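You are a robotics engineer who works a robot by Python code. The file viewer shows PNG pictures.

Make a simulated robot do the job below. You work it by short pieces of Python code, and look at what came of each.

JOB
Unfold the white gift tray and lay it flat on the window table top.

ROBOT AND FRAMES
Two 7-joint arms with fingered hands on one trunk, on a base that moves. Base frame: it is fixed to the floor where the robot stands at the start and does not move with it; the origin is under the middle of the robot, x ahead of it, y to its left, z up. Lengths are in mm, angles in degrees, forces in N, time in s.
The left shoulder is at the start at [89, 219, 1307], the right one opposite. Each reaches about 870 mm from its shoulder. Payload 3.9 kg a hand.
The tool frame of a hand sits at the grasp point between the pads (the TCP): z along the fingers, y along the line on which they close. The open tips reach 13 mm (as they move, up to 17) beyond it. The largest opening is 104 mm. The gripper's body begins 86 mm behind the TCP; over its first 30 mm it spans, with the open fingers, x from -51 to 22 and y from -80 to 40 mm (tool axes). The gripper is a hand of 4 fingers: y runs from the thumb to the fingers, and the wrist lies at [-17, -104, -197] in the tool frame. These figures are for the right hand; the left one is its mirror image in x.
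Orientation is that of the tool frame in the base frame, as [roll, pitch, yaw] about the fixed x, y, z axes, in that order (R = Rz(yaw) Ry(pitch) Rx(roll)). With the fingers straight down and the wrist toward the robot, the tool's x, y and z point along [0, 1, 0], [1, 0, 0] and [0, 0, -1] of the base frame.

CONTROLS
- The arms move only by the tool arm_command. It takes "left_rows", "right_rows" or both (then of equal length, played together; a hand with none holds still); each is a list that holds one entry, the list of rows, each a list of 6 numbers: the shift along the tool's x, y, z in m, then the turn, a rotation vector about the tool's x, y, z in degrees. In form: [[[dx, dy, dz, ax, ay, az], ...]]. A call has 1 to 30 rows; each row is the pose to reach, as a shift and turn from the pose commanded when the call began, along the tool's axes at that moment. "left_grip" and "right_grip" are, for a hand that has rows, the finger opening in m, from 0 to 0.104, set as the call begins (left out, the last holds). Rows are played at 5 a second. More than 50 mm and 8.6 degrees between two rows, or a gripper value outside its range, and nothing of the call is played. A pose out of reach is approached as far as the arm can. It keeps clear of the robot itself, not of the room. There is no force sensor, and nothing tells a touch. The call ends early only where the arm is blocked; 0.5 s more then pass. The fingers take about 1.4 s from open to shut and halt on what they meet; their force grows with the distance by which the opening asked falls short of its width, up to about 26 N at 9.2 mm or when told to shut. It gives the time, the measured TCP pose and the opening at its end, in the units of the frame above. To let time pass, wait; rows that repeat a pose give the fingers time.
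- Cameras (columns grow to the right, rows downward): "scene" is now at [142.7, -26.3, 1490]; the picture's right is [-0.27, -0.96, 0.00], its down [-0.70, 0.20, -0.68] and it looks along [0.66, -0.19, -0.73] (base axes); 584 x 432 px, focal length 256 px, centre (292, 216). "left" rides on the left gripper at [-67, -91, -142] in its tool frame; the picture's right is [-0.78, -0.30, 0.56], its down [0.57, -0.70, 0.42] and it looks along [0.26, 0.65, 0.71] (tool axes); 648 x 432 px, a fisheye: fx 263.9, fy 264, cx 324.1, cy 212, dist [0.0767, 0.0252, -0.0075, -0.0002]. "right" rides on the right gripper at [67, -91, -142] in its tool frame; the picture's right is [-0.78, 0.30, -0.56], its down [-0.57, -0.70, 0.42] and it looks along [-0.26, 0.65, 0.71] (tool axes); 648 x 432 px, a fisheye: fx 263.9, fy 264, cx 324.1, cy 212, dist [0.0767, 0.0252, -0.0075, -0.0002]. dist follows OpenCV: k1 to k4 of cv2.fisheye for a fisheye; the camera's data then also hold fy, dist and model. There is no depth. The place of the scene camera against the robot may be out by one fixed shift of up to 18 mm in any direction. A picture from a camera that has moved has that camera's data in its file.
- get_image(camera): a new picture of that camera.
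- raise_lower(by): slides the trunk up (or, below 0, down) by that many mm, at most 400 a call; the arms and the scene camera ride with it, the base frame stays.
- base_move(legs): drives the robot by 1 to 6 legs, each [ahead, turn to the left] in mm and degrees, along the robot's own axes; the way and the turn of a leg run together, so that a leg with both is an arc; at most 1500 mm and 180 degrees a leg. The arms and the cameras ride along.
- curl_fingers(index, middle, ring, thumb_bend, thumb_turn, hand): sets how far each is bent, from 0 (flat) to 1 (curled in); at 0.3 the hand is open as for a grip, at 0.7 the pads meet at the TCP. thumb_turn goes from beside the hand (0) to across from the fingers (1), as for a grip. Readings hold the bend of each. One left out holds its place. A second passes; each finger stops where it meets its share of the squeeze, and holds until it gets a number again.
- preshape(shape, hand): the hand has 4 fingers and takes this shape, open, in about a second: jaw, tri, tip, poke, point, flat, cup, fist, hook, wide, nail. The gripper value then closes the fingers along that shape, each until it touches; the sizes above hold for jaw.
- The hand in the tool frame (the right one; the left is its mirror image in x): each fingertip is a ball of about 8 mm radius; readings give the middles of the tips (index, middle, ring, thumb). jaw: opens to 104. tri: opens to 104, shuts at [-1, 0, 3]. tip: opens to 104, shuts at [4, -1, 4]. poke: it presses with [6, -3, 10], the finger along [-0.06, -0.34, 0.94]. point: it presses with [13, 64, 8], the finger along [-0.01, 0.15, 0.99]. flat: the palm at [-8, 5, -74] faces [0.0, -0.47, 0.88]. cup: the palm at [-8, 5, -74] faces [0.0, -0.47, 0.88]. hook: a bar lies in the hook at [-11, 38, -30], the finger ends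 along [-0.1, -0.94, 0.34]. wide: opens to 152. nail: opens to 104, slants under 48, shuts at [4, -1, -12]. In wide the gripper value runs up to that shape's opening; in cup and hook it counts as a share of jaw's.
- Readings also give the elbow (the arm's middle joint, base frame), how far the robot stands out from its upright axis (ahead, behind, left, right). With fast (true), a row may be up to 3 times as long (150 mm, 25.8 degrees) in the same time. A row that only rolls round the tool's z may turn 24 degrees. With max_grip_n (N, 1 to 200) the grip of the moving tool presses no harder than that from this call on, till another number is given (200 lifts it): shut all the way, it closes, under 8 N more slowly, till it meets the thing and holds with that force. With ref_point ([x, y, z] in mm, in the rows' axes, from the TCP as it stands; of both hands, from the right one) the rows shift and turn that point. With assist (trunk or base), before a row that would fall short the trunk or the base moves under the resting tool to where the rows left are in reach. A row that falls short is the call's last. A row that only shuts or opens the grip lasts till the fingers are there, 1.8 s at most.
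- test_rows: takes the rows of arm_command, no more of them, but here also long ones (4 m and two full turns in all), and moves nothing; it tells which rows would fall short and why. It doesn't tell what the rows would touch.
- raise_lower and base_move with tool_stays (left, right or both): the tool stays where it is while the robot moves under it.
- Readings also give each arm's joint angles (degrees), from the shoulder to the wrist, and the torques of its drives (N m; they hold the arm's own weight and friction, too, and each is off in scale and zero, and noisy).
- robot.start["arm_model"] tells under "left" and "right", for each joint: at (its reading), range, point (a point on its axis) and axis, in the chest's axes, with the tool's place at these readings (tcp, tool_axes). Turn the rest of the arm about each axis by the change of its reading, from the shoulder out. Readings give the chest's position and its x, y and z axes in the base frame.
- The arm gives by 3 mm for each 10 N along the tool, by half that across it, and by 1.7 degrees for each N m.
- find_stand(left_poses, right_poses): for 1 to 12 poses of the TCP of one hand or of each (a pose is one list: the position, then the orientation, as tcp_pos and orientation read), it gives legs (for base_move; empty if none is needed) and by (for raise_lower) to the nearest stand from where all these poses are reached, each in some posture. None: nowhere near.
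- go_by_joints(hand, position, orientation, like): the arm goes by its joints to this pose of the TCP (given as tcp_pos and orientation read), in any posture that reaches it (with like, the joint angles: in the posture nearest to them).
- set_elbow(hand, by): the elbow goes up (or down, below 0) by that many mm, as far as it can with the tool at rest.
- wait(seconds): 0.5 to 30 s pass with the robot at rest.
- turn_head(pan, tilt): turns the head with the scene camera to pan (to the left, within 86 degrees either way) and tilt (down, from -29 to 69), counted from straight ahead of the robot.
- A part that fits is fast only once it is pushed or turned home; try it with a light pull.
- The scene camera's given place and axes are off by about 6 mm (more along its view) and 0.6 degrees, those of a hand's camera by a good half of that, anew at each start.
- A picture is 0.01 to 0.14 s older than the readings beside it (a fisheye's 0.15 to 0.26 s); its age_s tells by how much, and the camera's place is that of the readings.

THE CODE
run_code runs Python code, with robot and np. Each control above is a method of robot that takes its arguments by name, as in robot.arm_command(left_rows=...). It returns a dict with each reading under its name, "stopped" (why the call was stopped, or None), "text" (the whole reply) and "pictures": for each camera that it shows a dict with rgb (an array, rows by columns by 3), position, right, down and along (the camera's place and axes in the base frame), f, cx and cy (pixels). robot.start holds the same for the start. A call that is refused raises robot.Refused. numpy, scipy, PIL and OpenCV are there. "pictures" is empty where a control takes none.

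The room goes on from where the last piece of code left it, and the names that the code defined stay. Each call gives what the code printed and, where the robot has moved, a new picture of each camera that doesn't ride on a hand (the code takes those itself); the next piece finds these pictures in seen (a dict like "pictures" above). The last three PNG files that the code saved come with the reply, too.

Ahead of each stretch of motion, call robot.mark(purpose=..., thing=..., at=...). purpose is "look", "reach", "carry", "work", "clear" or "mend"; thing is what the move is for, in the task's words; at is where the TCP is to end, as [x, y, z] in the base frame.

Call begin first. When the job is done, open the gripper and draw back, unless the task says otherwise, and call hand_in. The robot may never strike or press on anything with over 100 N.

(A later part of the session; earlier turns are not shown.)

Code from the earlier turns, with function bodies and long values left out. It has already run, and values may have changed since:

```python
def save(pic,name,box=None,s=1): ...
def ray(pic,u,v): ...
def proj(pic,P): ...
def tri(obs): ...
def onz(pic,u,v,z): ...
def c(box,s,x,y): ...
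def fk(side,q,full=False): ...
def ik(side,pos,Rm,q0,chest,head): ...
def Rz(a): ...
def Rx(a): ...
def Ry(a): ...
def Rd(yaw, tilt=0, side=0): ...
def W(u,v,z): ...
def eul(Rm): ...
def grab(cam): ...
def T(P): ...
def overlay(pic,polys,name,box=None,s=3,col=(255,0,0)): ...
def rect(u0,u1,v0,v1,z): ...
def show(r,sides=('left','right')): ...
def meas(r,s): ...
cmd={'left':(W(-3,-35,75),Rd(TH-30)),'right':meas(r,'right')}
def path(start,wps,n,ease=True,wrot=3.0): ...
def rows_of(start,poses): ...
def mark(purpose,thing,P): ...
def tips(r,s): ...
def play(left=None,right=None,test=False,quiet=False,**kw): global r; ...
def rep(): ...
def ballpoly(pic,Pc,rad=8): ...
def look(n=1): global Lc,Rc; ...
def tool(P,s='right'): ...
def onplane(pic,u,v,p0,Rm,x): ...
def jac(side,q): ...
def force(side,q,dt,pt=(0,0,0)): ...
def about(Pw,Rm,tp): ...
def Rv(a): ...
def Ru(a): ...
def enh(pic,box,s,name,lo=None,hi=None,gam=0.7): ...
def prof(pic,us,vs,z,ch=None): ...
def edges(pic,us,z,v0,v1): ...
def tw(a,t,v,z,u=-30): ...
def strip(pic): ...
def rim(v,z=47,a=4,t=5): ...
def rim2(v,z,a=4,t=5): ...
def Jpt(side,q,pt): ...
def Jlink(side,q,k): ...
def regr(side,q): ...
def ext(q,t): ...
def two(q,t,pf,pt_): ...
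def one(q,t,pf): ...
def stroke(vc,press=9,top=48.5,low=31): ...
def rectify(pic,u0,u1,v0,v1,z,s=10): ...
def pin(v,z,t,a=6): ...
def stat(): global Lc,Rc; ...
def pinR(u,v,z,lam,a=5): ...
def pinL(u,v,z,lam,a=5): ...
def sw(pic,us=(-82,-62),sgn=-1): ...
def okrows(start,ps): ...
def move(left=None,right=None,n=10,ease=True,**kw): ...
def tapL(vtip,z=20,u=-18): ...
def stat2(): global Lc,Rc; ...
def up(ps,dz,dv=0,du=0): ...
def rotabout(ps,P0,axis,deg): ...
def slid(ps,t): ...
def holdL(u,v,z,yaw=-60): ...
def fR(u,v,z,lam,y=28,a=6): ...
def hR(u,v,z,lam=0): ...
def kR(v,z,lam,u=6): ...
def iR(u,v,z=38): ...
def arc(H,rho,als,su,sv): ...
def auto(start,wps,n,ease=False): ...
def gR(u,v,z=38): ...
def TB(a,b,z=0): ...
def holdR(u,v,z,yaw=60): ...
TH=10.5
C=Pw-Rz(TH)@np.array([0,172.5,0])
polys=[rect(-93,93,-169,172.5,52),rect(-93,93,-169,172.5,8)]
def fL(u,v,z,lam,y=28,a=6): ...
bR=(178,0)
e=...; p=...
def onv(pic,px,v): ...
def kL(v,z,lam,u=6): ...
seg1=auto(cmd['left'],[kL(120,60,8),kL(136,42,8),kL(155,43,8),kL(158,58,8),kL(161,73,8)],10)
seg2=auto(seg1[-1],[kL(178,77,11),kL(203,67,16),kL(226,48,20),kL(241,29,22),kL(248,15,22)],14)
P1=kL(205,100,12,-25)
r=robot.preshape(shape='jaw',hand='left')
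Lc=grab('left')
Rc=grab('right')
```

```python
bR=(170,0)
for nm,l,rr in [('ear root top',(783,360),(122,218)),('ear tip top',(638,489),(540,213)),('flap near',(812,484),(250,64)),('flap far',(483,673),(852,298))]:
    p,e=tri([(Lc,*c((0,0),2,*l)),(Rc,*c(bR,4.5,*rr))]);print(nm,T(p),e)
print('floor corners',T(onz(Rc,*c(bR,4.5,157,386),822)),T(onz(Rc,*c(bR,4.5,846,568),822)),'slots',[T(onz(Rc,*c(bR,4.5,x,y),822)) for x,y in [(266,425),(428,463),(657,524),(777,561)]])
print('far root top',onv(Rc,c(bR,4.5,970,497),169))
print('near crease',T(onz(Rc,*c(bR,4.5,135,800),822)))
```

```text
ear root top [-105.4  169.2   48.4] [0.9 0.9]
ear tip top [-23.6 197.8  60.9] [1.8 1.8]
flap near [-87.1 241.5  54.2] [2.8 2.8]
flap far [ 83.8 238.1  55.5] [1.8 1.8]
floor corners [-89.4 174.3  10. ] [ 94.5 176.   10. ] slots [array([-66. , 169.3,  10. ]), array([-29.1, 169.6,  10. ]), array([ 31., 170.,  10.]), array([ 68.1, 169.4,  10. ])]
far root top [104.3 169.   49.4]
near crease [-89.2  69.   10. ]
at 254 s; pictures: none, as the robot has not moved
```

```python
ReL=Rv(3)@Ru(6)@Rd(TH-90)
def earpt(side,base,lean,al,rho=42,h=32):
    s,c_=np.sin(np.radians(lean)),np.cos(np.radians(lean));n_=rho*np.cos(np.radians(al))
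    return (base+side*(h*s-n_*c_),169.5+rho*np.sin(np.radians(al)),9+h*c_+n_*s)
def iL(u,v,z): return about(W(u,v,z),ReL,(-12,59,3))
def gL(u,v,z): return about(W(u,v,z),ReL,(35,60,0))
als=[-8,15,40,65,85,101]
pn=[earpt(-1,-91.5,20,a) for a in als];pf=[earpt(1,93,16,a) for a in als];print(np.round(pn),np.round(pf))
s1=auto(cmd['left'],[iL(pn[0][0]+6,158,85),iL(*pn[0])],6)
s2=auto(s1[-1],[iL(*p) for p in pn[1:]],10)
mark('work','near left ear of the white gift tray',s2[-1][0])
play(left=s1+s2,quiet=True);print(tips(r,'left')[0])
Lc=grab('left');Rc=grab('right')
save(Rc,'r0.png',(150,0,450,180),4)
s1=auto(cmd['left'],[iL(-85,200,44),iL(-58,168,50),iL(-28,158,51),gL(*pf[0])],8)
s2=auto(s1[-1],[gL(*p) for p in pf[1:]],10)
mark('work','far left ear of the white gift tray',s2[-1][0])
play(left=s1+s2)
Lc=grab('left');Rc=grab('right')
save(Rc,'r.png',(150,0,450,180),4)
save(Lc,'l.png',None,2)
```

```text
[[ -63.  164.   53.]
 [ -64.  180.   53.]
 [ -72.  196.   50.]
 [ -86.  208.   45.]
 [ -99.  211.   40.]
 [-110.  211.   36.]] [[ 62. 164.  51.]
 [ 63. 180.  51.]
 [ 71. 196.  49.]
 [ 85. 208.  45.]
 [ 98. 211.  41.]
 [110. 211.  38.]]
[-109.   213.8   34.9]
left cmd [ 74.9 270.4  45.6] err [-0.8  1.7  0.4] rot [-0.2  0.  -0.4] w 94.1 [0.32, 0.3, 0.3, 0.35, 0.98] 
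   q [74.7, 45.8, -115.3, 67.9, -25.7, 37.8, 89.1] tq [18.26, 6.27, 6.55, -1.88, 0.79, -0.46, -0.12] 
   tips [[61.4, 215.1, 37.9], [84.2, 213.2, 34.3], [108.5, 213.0, 37.5], [74.4, 331.9, 51.2]]
right cmd [-11.8  -2.1  15.5] err [1.  0.8 6.5] rot [-0.1 -0.4 -0.4] w 67.5 [0.44, 0.43, 0.43, 0.44, 0.99] 
   q [59.1, 66.2, -106.7, 92.1, -24.5, 12.4, 93.5] tq [5.73, 4.91, 2.89, 0.06, -0.14, -0.02, -0.17] 
   tips [[3.1, 40.1, 19.5], [22.5, 28.4, 19.5], [40.0, 13.8, 21.2], [-35.6, -38.0, 17.9]]
at 263 s; pictures: scene, r0.png, r.png, l.png
```

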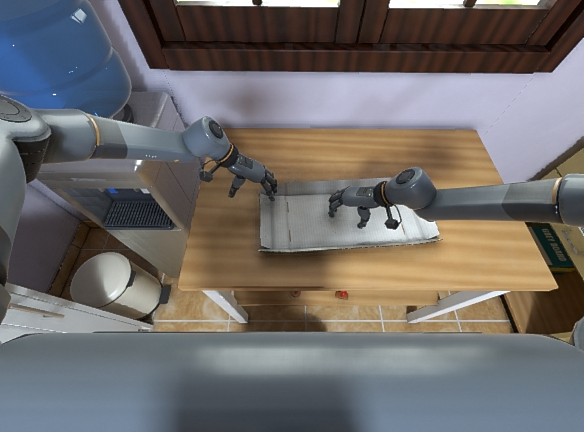

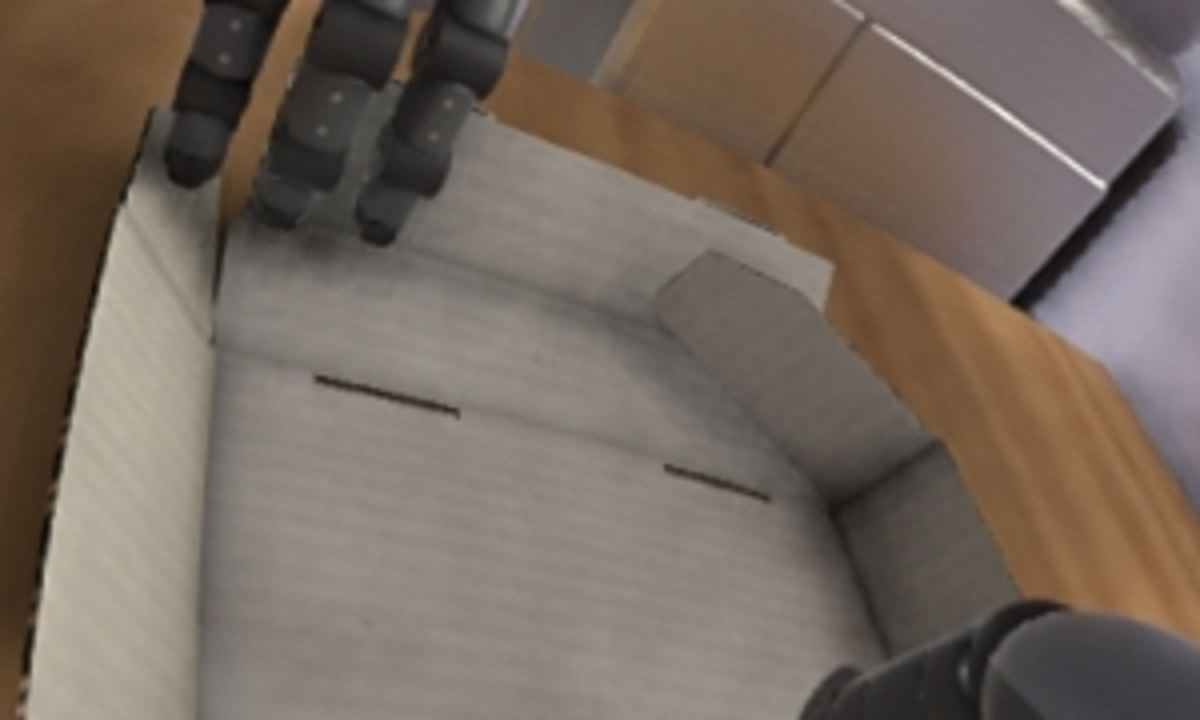

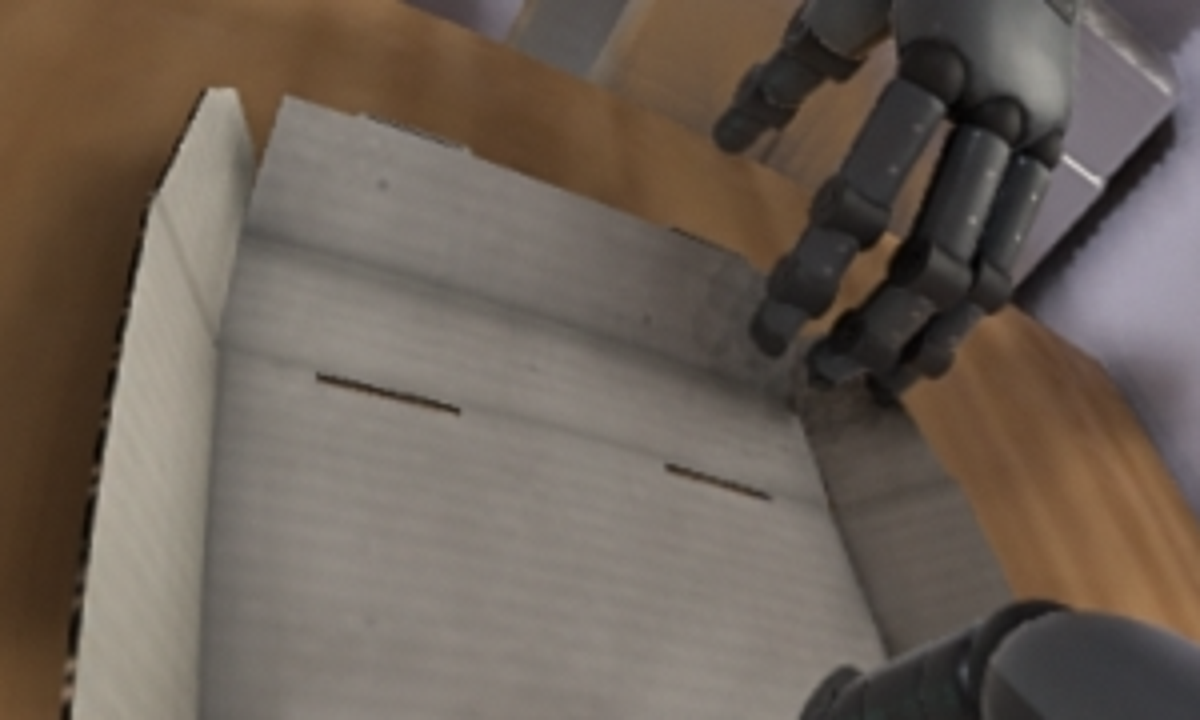

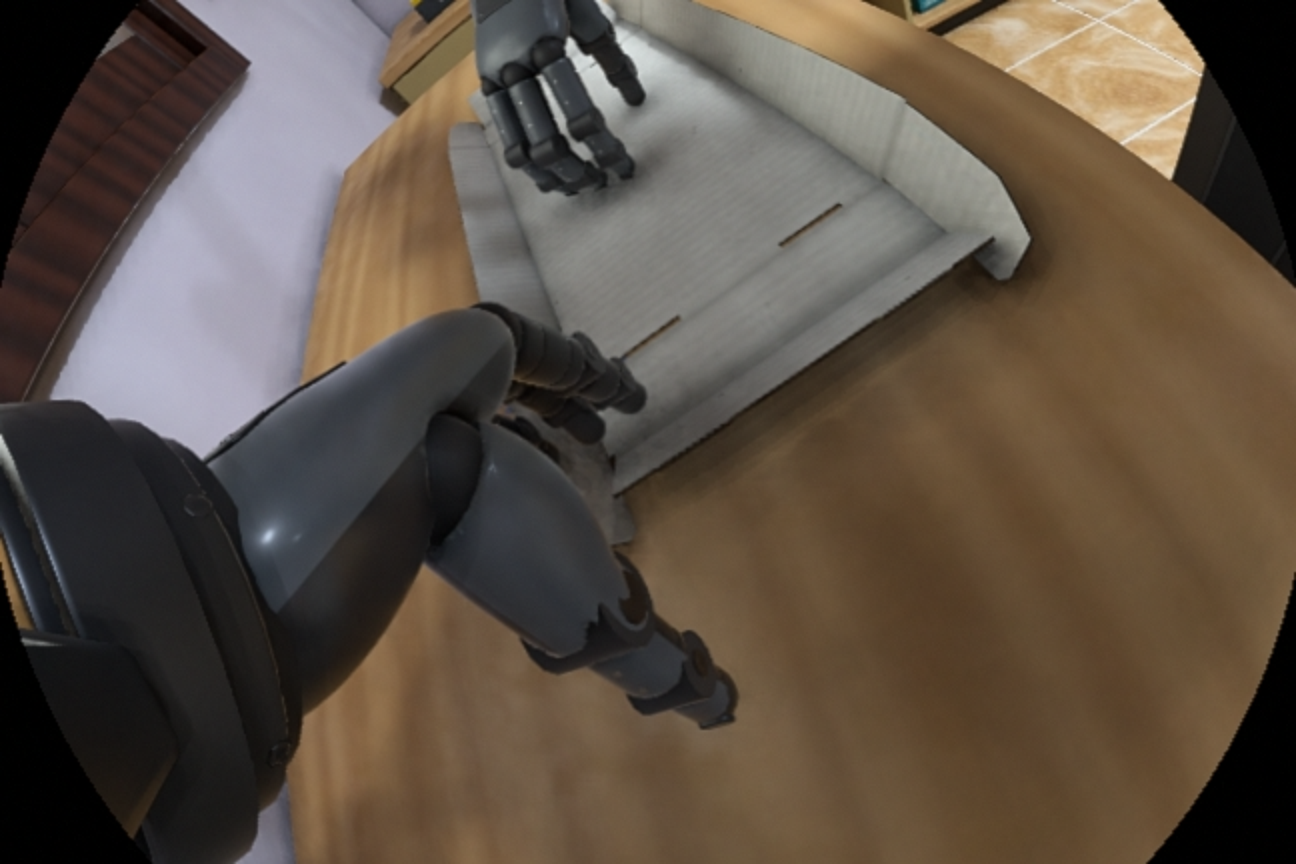

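```python
bR=(150,0);Pp={}
for nm,l,rr in [('rt',(906,99),(153,200)),('rb',(884,180),(216,342)),('tt',(1031,240),(208,88)),('tb',(1003,280),(236,90)),('flap near',(993,240),(285,96)),('c1 near',(948,232),(244,232)),('slot',(841,205),(317,376))]:
    p,e=tri([(Lc,*c((0,0),2,*l)),(Rc,*c(bR,4,*rr))]);Pp[nm]=T(p);print(nm,T(p),e)
hv=Pp['rt']-Pp['rb'];hv[1]=0;hv/=np.linalg.norm(hv);nv=np.array([hv[2],0,-hv[0]])
print('lean',np.degrees(np.arctan2(-hv[0],hv[2])))
for k in ('tt','tb'): d=Pp[k]-Pp['rb'];print('ear angle',np.degrees(np.arctan2(d@nv,d[1])))
save(Lc,'l.png',(210,0,540,290),3.5)
S=grab('scene');save(S,'s.png',(245,160,455,265),6)
```

```text
rt [-110.8  171.    44.3] [0.7 0.7]
rb [-89.7 172.7  11.1] [0.3 0.3]
tt [-100.5  256.4   31.3] [2.7 2.7]
tb [-87.9 261.5  28.3] [8.2 8.2]
flap near [-82.9 251.6  38.7] [0.3 0.3]
c1 near [-86.4 220.4  13.6] [0.9 0.9]
slot [-65.4 169.4  10.3] [0.5 0.5]
lean 32.488670974064746
ear angle 1.1741217744103798
ear angle 6.90288929148292
at 265 s; pictures: l.png, s.png
```

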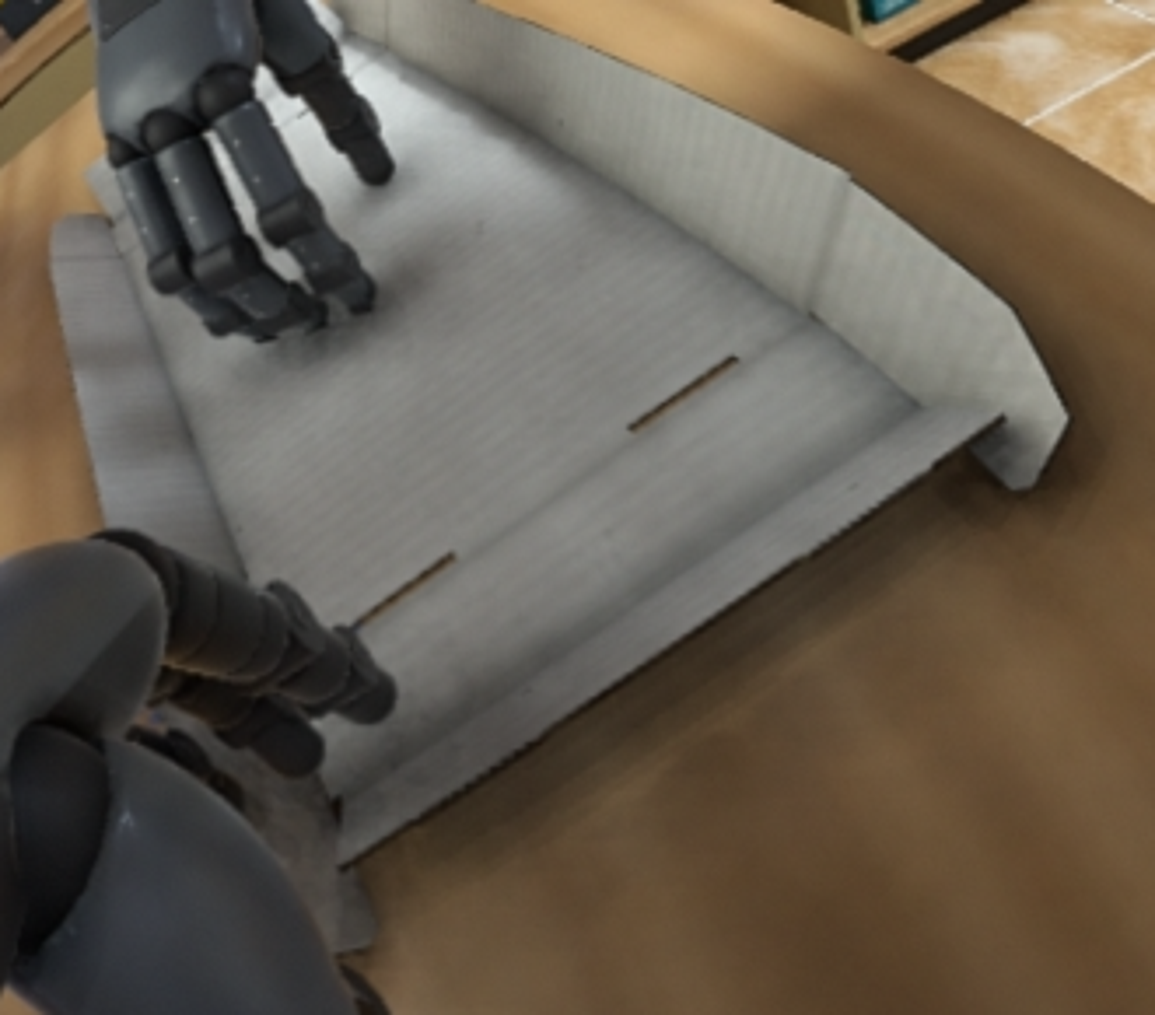

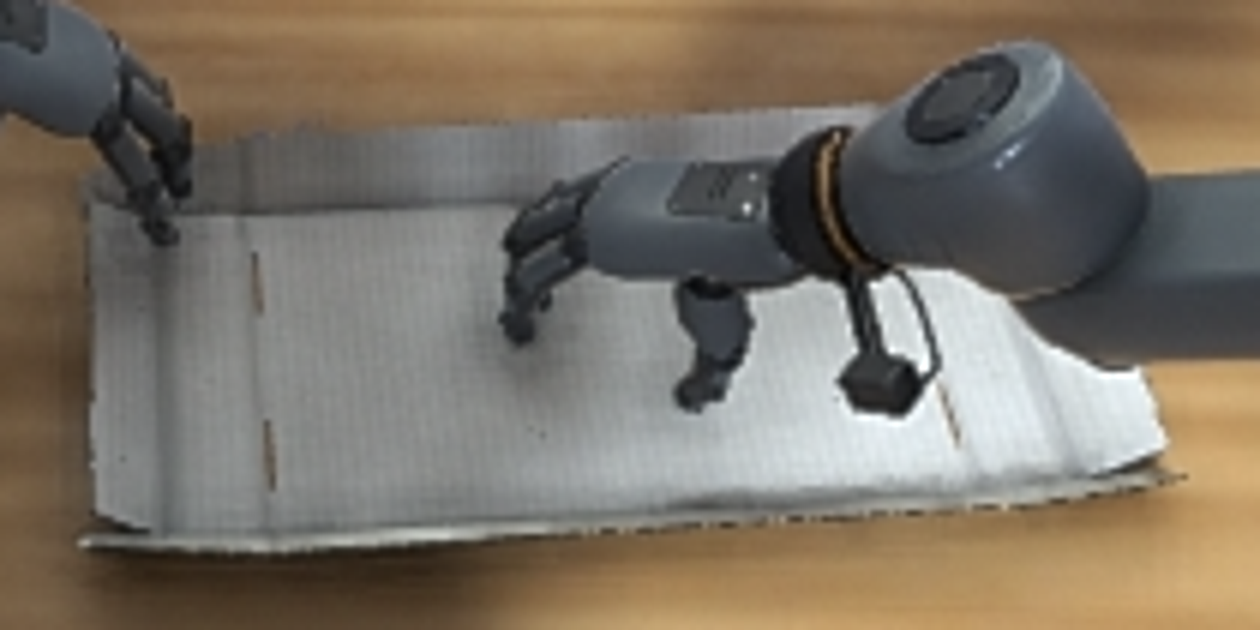

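```python
def TT(P): return Rz(-6.3)@(np.array(P)-np.array([521,92,812.]))
tab=[[TB(0,0,8),TB(0,-1000,8),TB(600,-1000,8),TB(600,0,8),TB(0,0,8)]]
def dense(poly,n=8): 
    o=[]
    for a,b in zip(poly[:-1],poly[1:]): o+=[a+(b-a)*t for t in np.arange(n)/n]
    return o+[poly[-1]]
overlay(Lc,[dense(tab[0])],'l.png',None,2)
overlay(Rc,[dense(tab[0])],'r.png',None,2)
overlay(S,tab,'s.png',None,2)
```

```text
at 265 s; pictures: l.png, r.png, s.png
```

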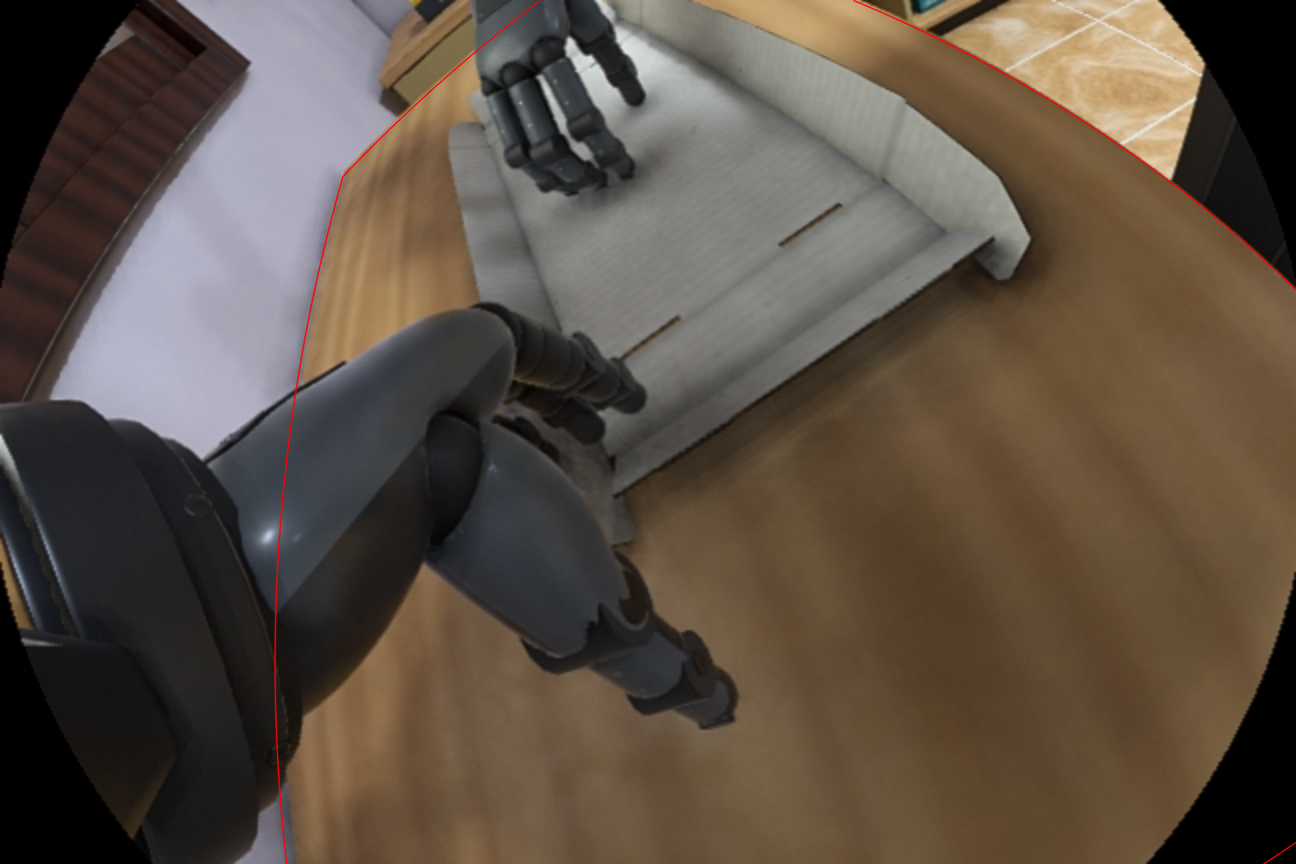

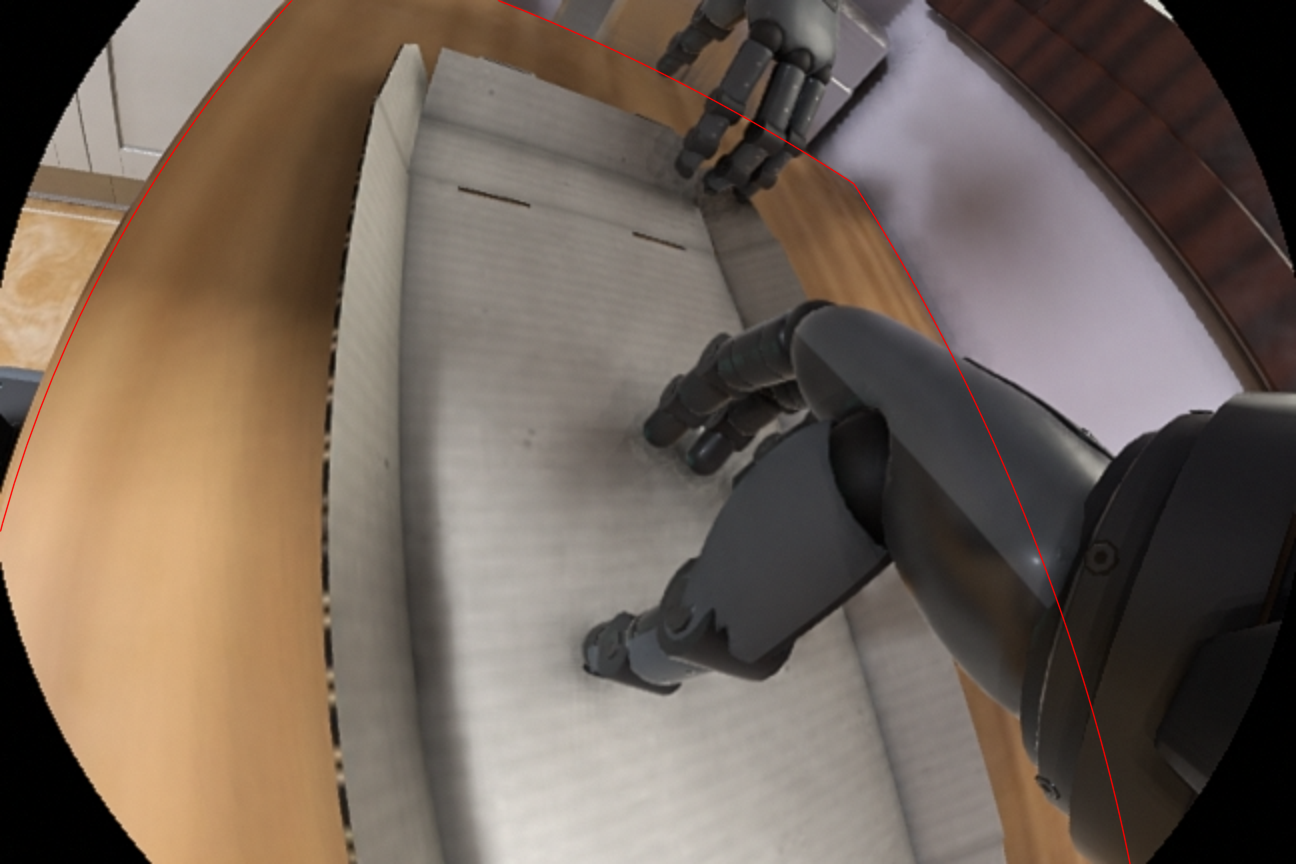

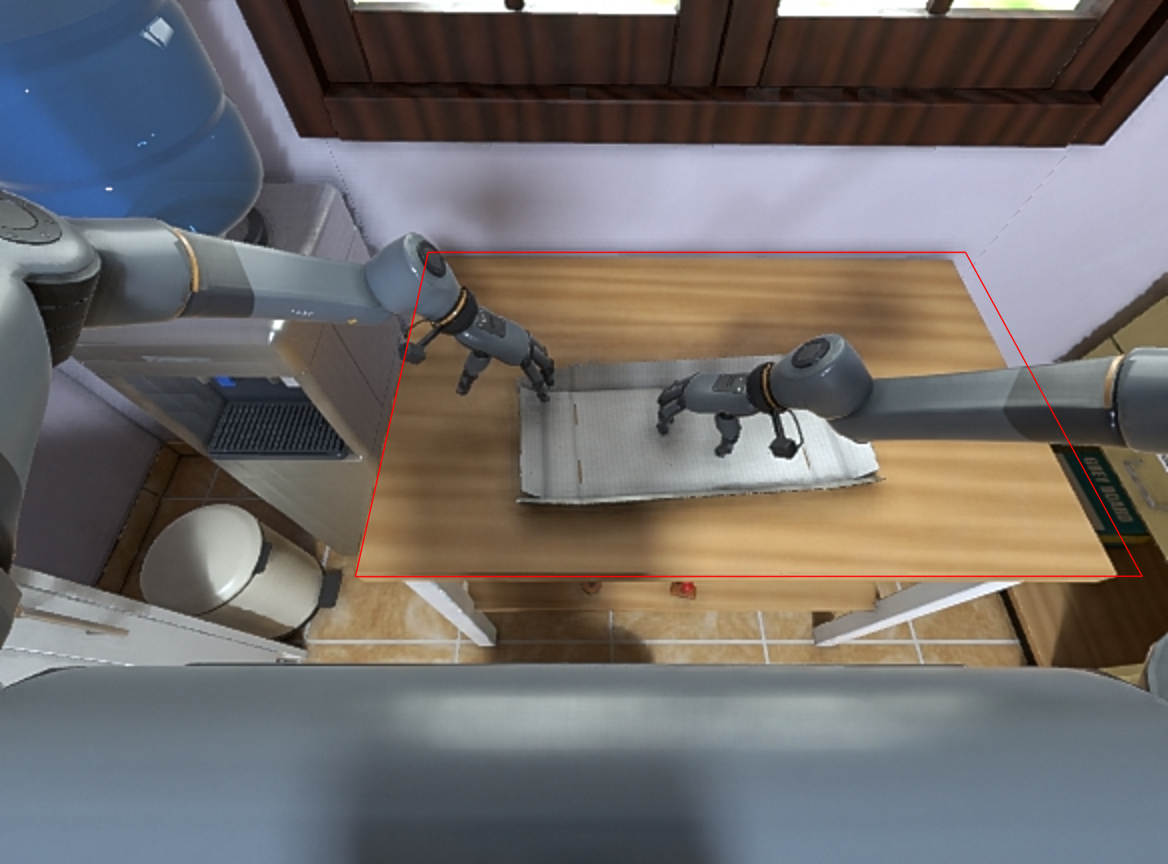

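```python
pb=onz(S,345/2,555/2,0);print('dispenser foot',pb,TT(pb))
for z in (950,1000,1050,1100): print(z,TT(onz(S,277/2,330/2,z)),TT(onz(S,333/2,185/2,z)))
print('near edge R',[TT(onz(Rc,x/2,y/2,820.5)) for x,y in [(284,0),(128,210),(38,385)]],'L',[TT(onz(Lc,x/2,y/2,820.5)) for x,y in [(858,0),(1075,115),(1290,282)]])
print('left edge R',[TT(onz(Rc,x/2,y/2,820.5)) for x,y in [(503,0),(640,59),(848,180)]])
print('tray',TT(C))
```

```text
dispenser foot [746. 525.   0.] [ 271.2  405.7 -812. ]
950 [292.5 118.3 138. ] [604.5 120.2 138. ]
1000 [248.3  79.1 188. ] [530.5  80.8 188. ]
1050 [204.2  39.9 238. ] [456.5  41.4 238. ]
1100 [160.    0.7 288. ] [382.5   2.  288. ]
near edge R [array([  -2.5, -139.8,    8.5]), array([  -1.9, -348.6,    8.5]), array([  -2.7, -424.6,    8.5])] L [array([  -0.8, -458. ,    8.5]), array([   0.5, -266.5,    8.5]), array([  -0.3, -145.6,    8.5])]
left edge R [array([140.9,   2.2,   8.5]), array([281.2,   6.7,   8.5]), array([587.7,  -3.7,   8.5])]
tray [ 201.6 -457.     0. ]
at 265 s; pictures: none, as the robot has not moved
```

```python
mark('work','far long wall of the white gift tray',gL(127,160,18)[0])
move(left=[gL(112,192,33),gL(122,172,24),gL(127,160,17)],n=6,ease=False,quiet=True)
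print(tips(r,'left'))
Cn=TB(86,-169);THn=6.3
n=16;ts=np.arange(1,n+1)/n;ts=0.25*ts+0.75*ts*ts*(3-2*ts)
Hs=up(cmd['right'],1.5)
Rr=[Hs]*2+[slid(Hs,t) for t in ts]
RP=Rd(6.3,20)
Hov=about(TB(-5,-55,95),RP,(-6.5,0,2))
Lr=[up(cmd['left'],22),up(cmd['left'],55,8,-5)]
Lr+=path(Lr[-1],[(TB(170,-60,110),Rd(-45,5)),Hov],n,True)
print(okrows(cmd['left'],Lr),okrows(cmd['right'],Rr))
play(left=Lr,right=Rr,test=True)
```

```text
[[ 82.  162.7  20.9]
 [104.7 163.5  19.2]
 [129.  159.6  21.7]
 [ 94.5 279.7  32.7]]
True True
every row is in reach
left fingertips at the last pose, as now bent (base frame): [[577.0, 37.0, 926.0], [573.0, 60.0, 924.0], [572.0, 84.0, 929.0], [464.0, 37.0, 887.0]]
right fingertips at the last pose, as now bent (base frame): [[623.0, -28.0, 827.0], [643.0, -37.0, 827.0], [662.0, -48.0, 828.0], [593.0, -109.0, 826.0]]
at 267 s; pictures: scene
```

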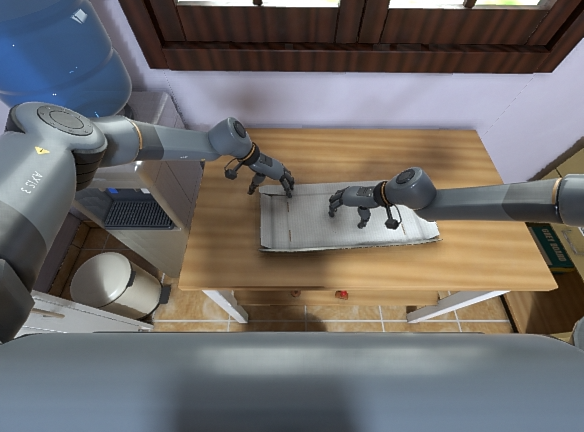

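```python
mark('carry','white gift tray',Rr[-1][0])
play(left=Lr,right=Rr,quiet=True)
C=Cn.copy();TH=THn
r=robot.preshape(shape='poke',hand='left');rep();print(r['left_fingertips'])
Lc=grab('left');Rc=grab('right');S=grab('scene')
polys=[rect(-90,93.5,-168.5,173,10),dense(tab[0],16)]
overlay(Lc,polys,'l.png',None,2)
overlay(Rc,polys,'r.png',None,2)
```

```text
left cmd [-91.7 120.5  96.9] err [-1.2  0.2 -1.4] rot [-0.2  0.1 -0.2] w 0.0 [0.72, 0.91, 0.92, 1.0, 0.86] 
   q [-33.6, 86.0, -48.0, 135.5, -62.3, -53.5, 122.2] tq [0.3, 6.7, 2.29, 6.1, -0.76, -0.4, -0.22] 
   tips [[-94.9, 113.6, 92.6], [-110.5, 131.3, 135.2], [-115.5, 150.8, 139.8], [-103.7, 103.3, 128.6]]
right cmd [-11.8  -2.1  17. ] err [-0.7  0.9  5.7] rot [-0.2 -0.2 -0.5] w 67.3 [0.44, 0.45, 0.43, 0.44, 0.99] 
   q [81.7, 22.8, -126.0, 103.0, -2.4, -31.2, 112.0] tq [7.6, 1.66, 4.26, 2.11, -0.02, 0.26, 0.01] 
   tips [[1.4, 40.2, 20.1], [19.8, 26.4, 20.1], [38.3, 13.8, 21.8], [-38.0, -38.0, 19.7]]
[[-7.1, -2.9, 2.1], [10.4, -3.1, -43.4], [29.9, -6.3, -49.5], [-17.5, 1.1, -34.7]]
at 274 s; pictures: scene, l.png, r.png
```

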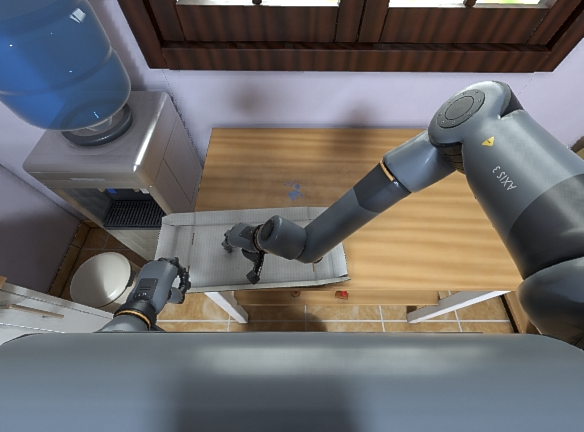

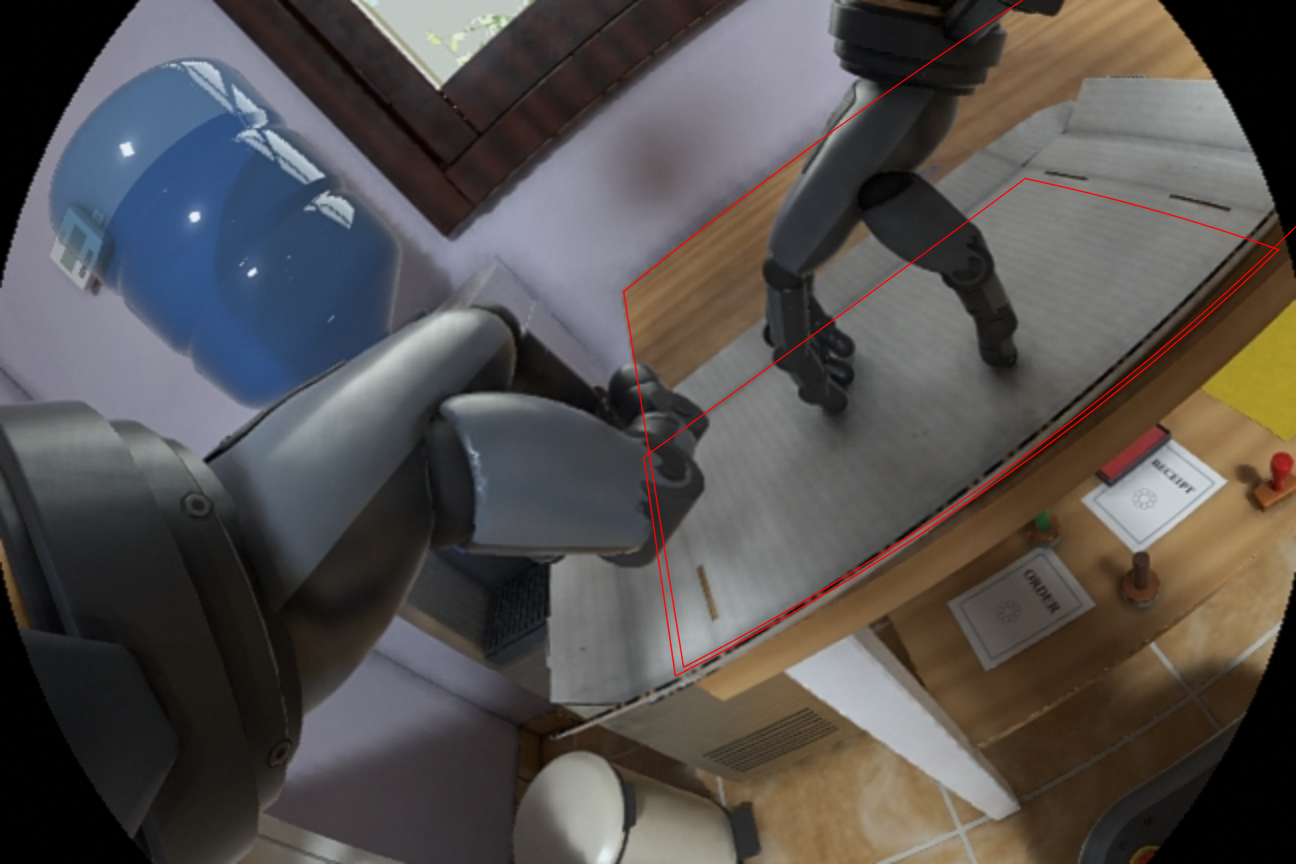

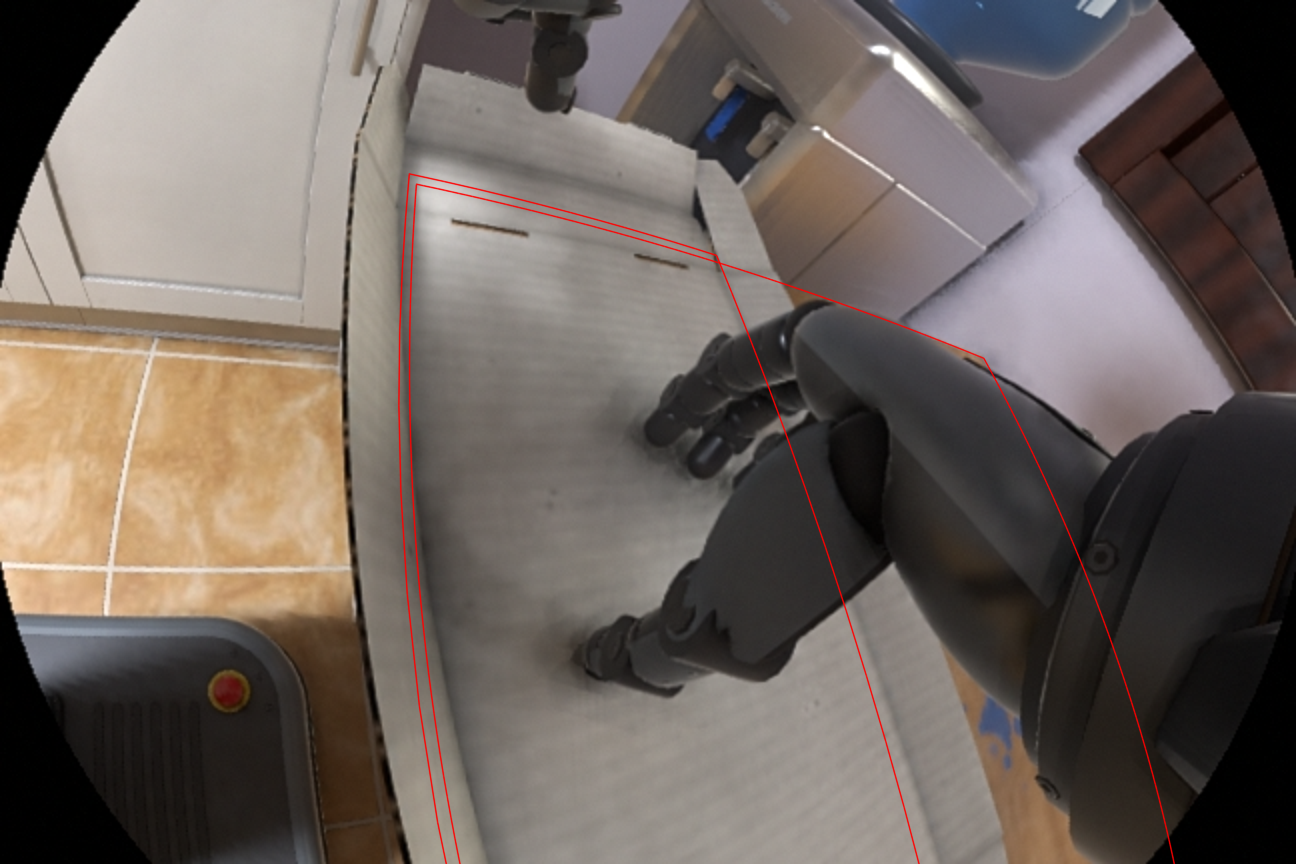

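```python
np.set_printoptions(precision=1,suppress=True)
def tt(pic,pts,z=822): return [TT(onz(pic,*c((0,0),2,x,y),z)) for x,y in pts]
print('R slots',tt(Rc,[(452,221),(528,234),(636,256),(688,267)]))
print('L slots',tt(Lc,[(716,619),(700,565),(1230,209),(1171,196),(1087,179),(1046,173)]))
for l,rr in [((716,619),(452,221)),((700,565),(528,234))]:
    p,e=tri([(Lc,*c((0,0),2,*l)),(Rc,*c((0,0),2,*rr))]);print(TT(p),e)
print('R left edge',tt(Rc,[(782,285),(815,298),(972,356)],820.5))
print('L left edge',tt(Lc,[(636,360),(624,290)],820.5))
print('R near crease',tt(Rc,[(404,200),(410,480),(440,700),(484,860)]),'far crease',tt(Rc,[(722,275),(885,700),(935,860)]))
save(Lc,'l.png',(260,260,460,390),6)
save(Rc,'r.png',(160,10,440,170),4.5)
```

```text
R slots [array([ 16.8, -23.9,  10. ]), array([ 53.4, -21.6,  10. ]), array([114.9, -18.2,  10. ]), array([150.8, -15.4,  10. ])]
L slots [array([ 14.4, -23.5,  10. ]), array([ 52. , -21.6,  10. ]), array([  33.9, -355. ,   10. ]), array([  69.8, -352.6,   10. ]), array([ 132.2, -350.1,   10. ]), array([ 167.9, -347.5,   10. ])]
[ 16.9 -22.    7.8] [0.6 0.6]
[ 53.7 -20.7   8.9] [0.4 0.4]
R left edge [array([238. ,  -2.9,   8.5]), array([272.8,  -5. ,   8.5]), array([557.5,  -5.4,   8.5])]
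L left edge [array([348.6,  -2.5,   8.5]), array([600.5,  -2. ,   8.5])]
R near crease [array([ -5.1, -16.1,  10. ]), array([  -0.9, -146.9,   10. ]), array([   1.9, -212.6,   10. ]), array([   6.2, -257.3,   10. ])] far crease [array([177.4, -13.7,  10. ]), array([ 187.9, -258.6,   10. ]), array([ 192. , -339.1,   10. ])]
at 274 s; pictures: l.png, r.png
```

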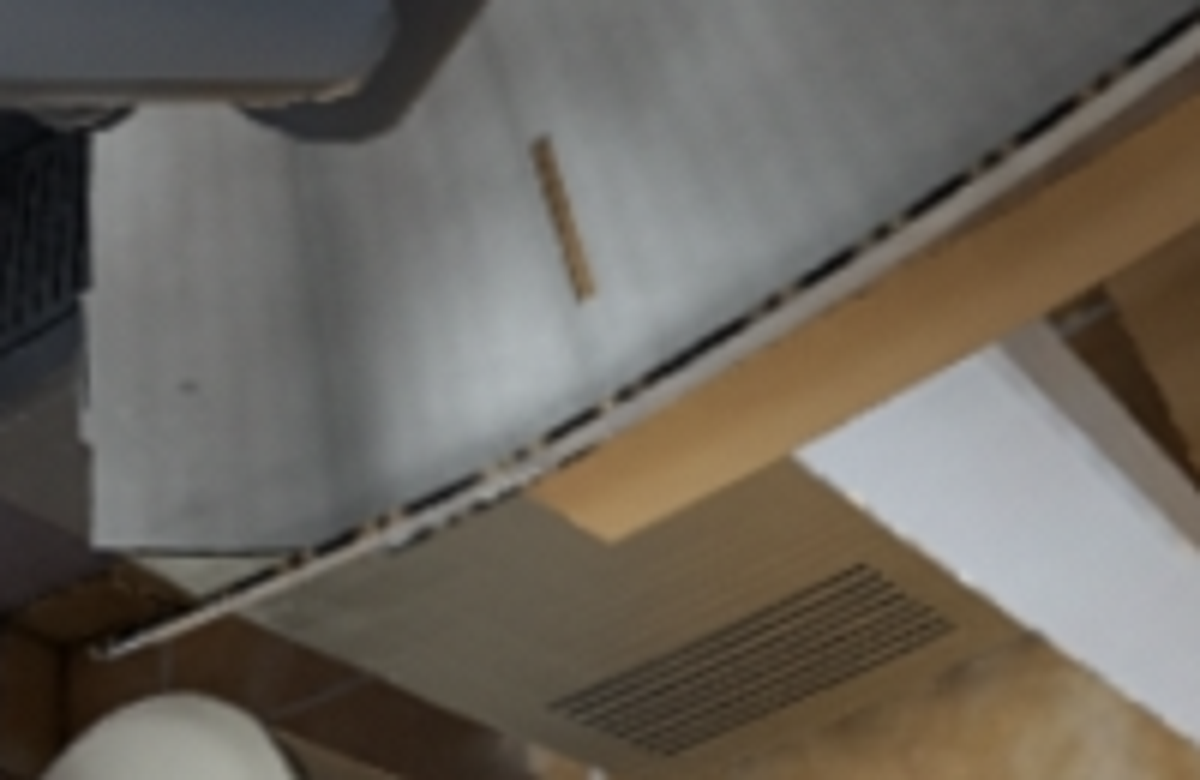

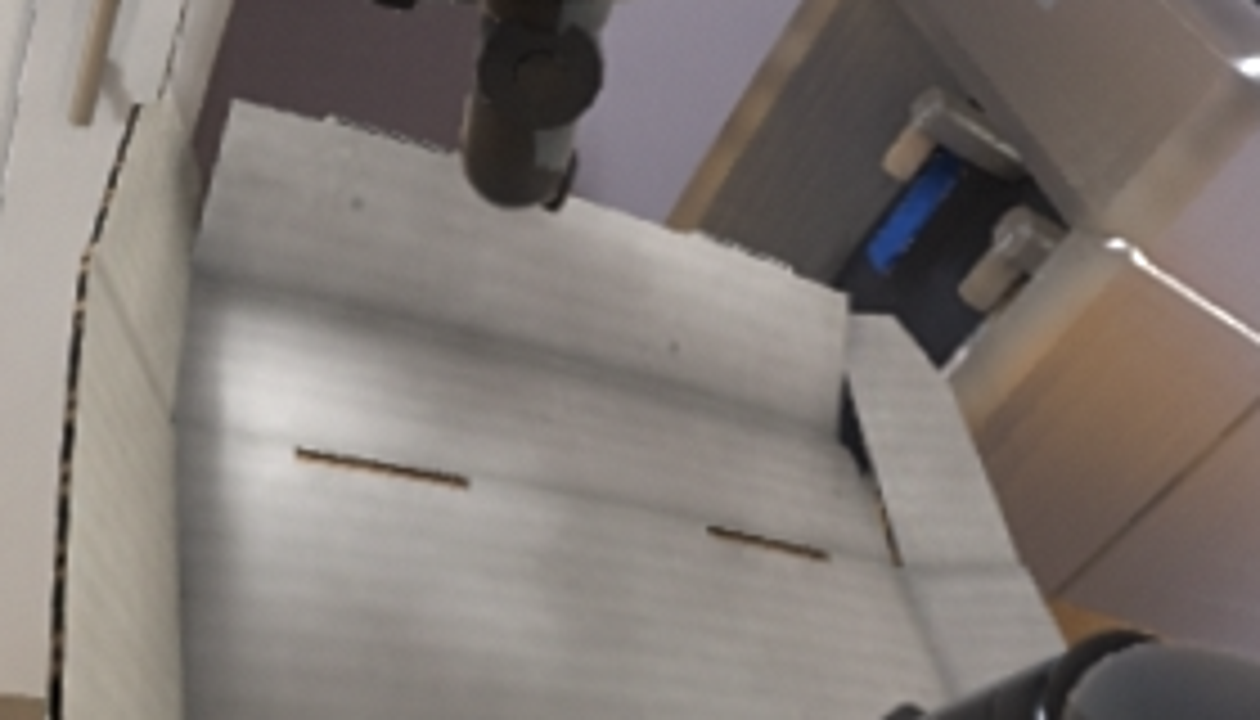

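```python
C=TB(92.5,-185.5);TH=9.5
Cn=TB(76,-163.5);THn=6.5
ts=np.array([.12,.38,.68,.9,1])
Rr=[slid(cmd['right'],t) for t in ts]
def pk(P,Rm=None): return about(P,RP if Rm is None else Rm,(-7.1,-2.9,2.1))
Lr=path(cmd['left'],[pk(TB(-8,-55,62))],5,True)
mark('carry','white gift tray',Rr[-1][0])
play(left=Lr,right=Rr,quiet=True)
C=Cn.copy();TH=THn;rep()
Lc=grab('left');Rc=grab('right')
polys=[rect(-91.3,91.3,-170.3,170.3,10),dense(tab[0],16)]
overlay(Lc,polys,'l.png',None,2)
overlay(Rc,polys,'r.png',None,2)
```

```text
left cmd [-81.6 115.9  65. ] err [-1.7  2.4 -0.1] rot [-0.2  0.1 -0.2] w 0.0 [0.71, 0.93, 0.95, 1.0, 1.0] 
   q [-32.0, 80.6, -49.7, 129.6, -65.0, -51.2, 122.8] tq [-0.34, 6.84, 2.48, 6.31, -0.69, -0.48, -0.2] 
   tips [[-82.0, 111.2, 62.6], [-102.2, 129.8, 105.7], [-107.6, 147.8, 113.3], [-100.0, 111.4, 101.4]]
right cmd [-17.5  15.4  17. ] err [1.5 0.3 5.1] rot [-0.1 -0.3  0.1] w 67.7 [0.44, 0.45, 0.43, 0.44, 1.0] 
   q [82.3, 18.3, -125.3, 103.1, 1.7, -36.1, 113.3] tq [6.3, 1.23, 3.64, 2.55, 0.02, 0.45, 0.01] 
   tips [[-0.2, 56.4, 19.6], [17.5, 41.8, 19.6], [35.4, 28.3, 21.2], [-43.6, -21.1, 18.7]]
at 275 s; pictures: scene, l.png, r.png
```

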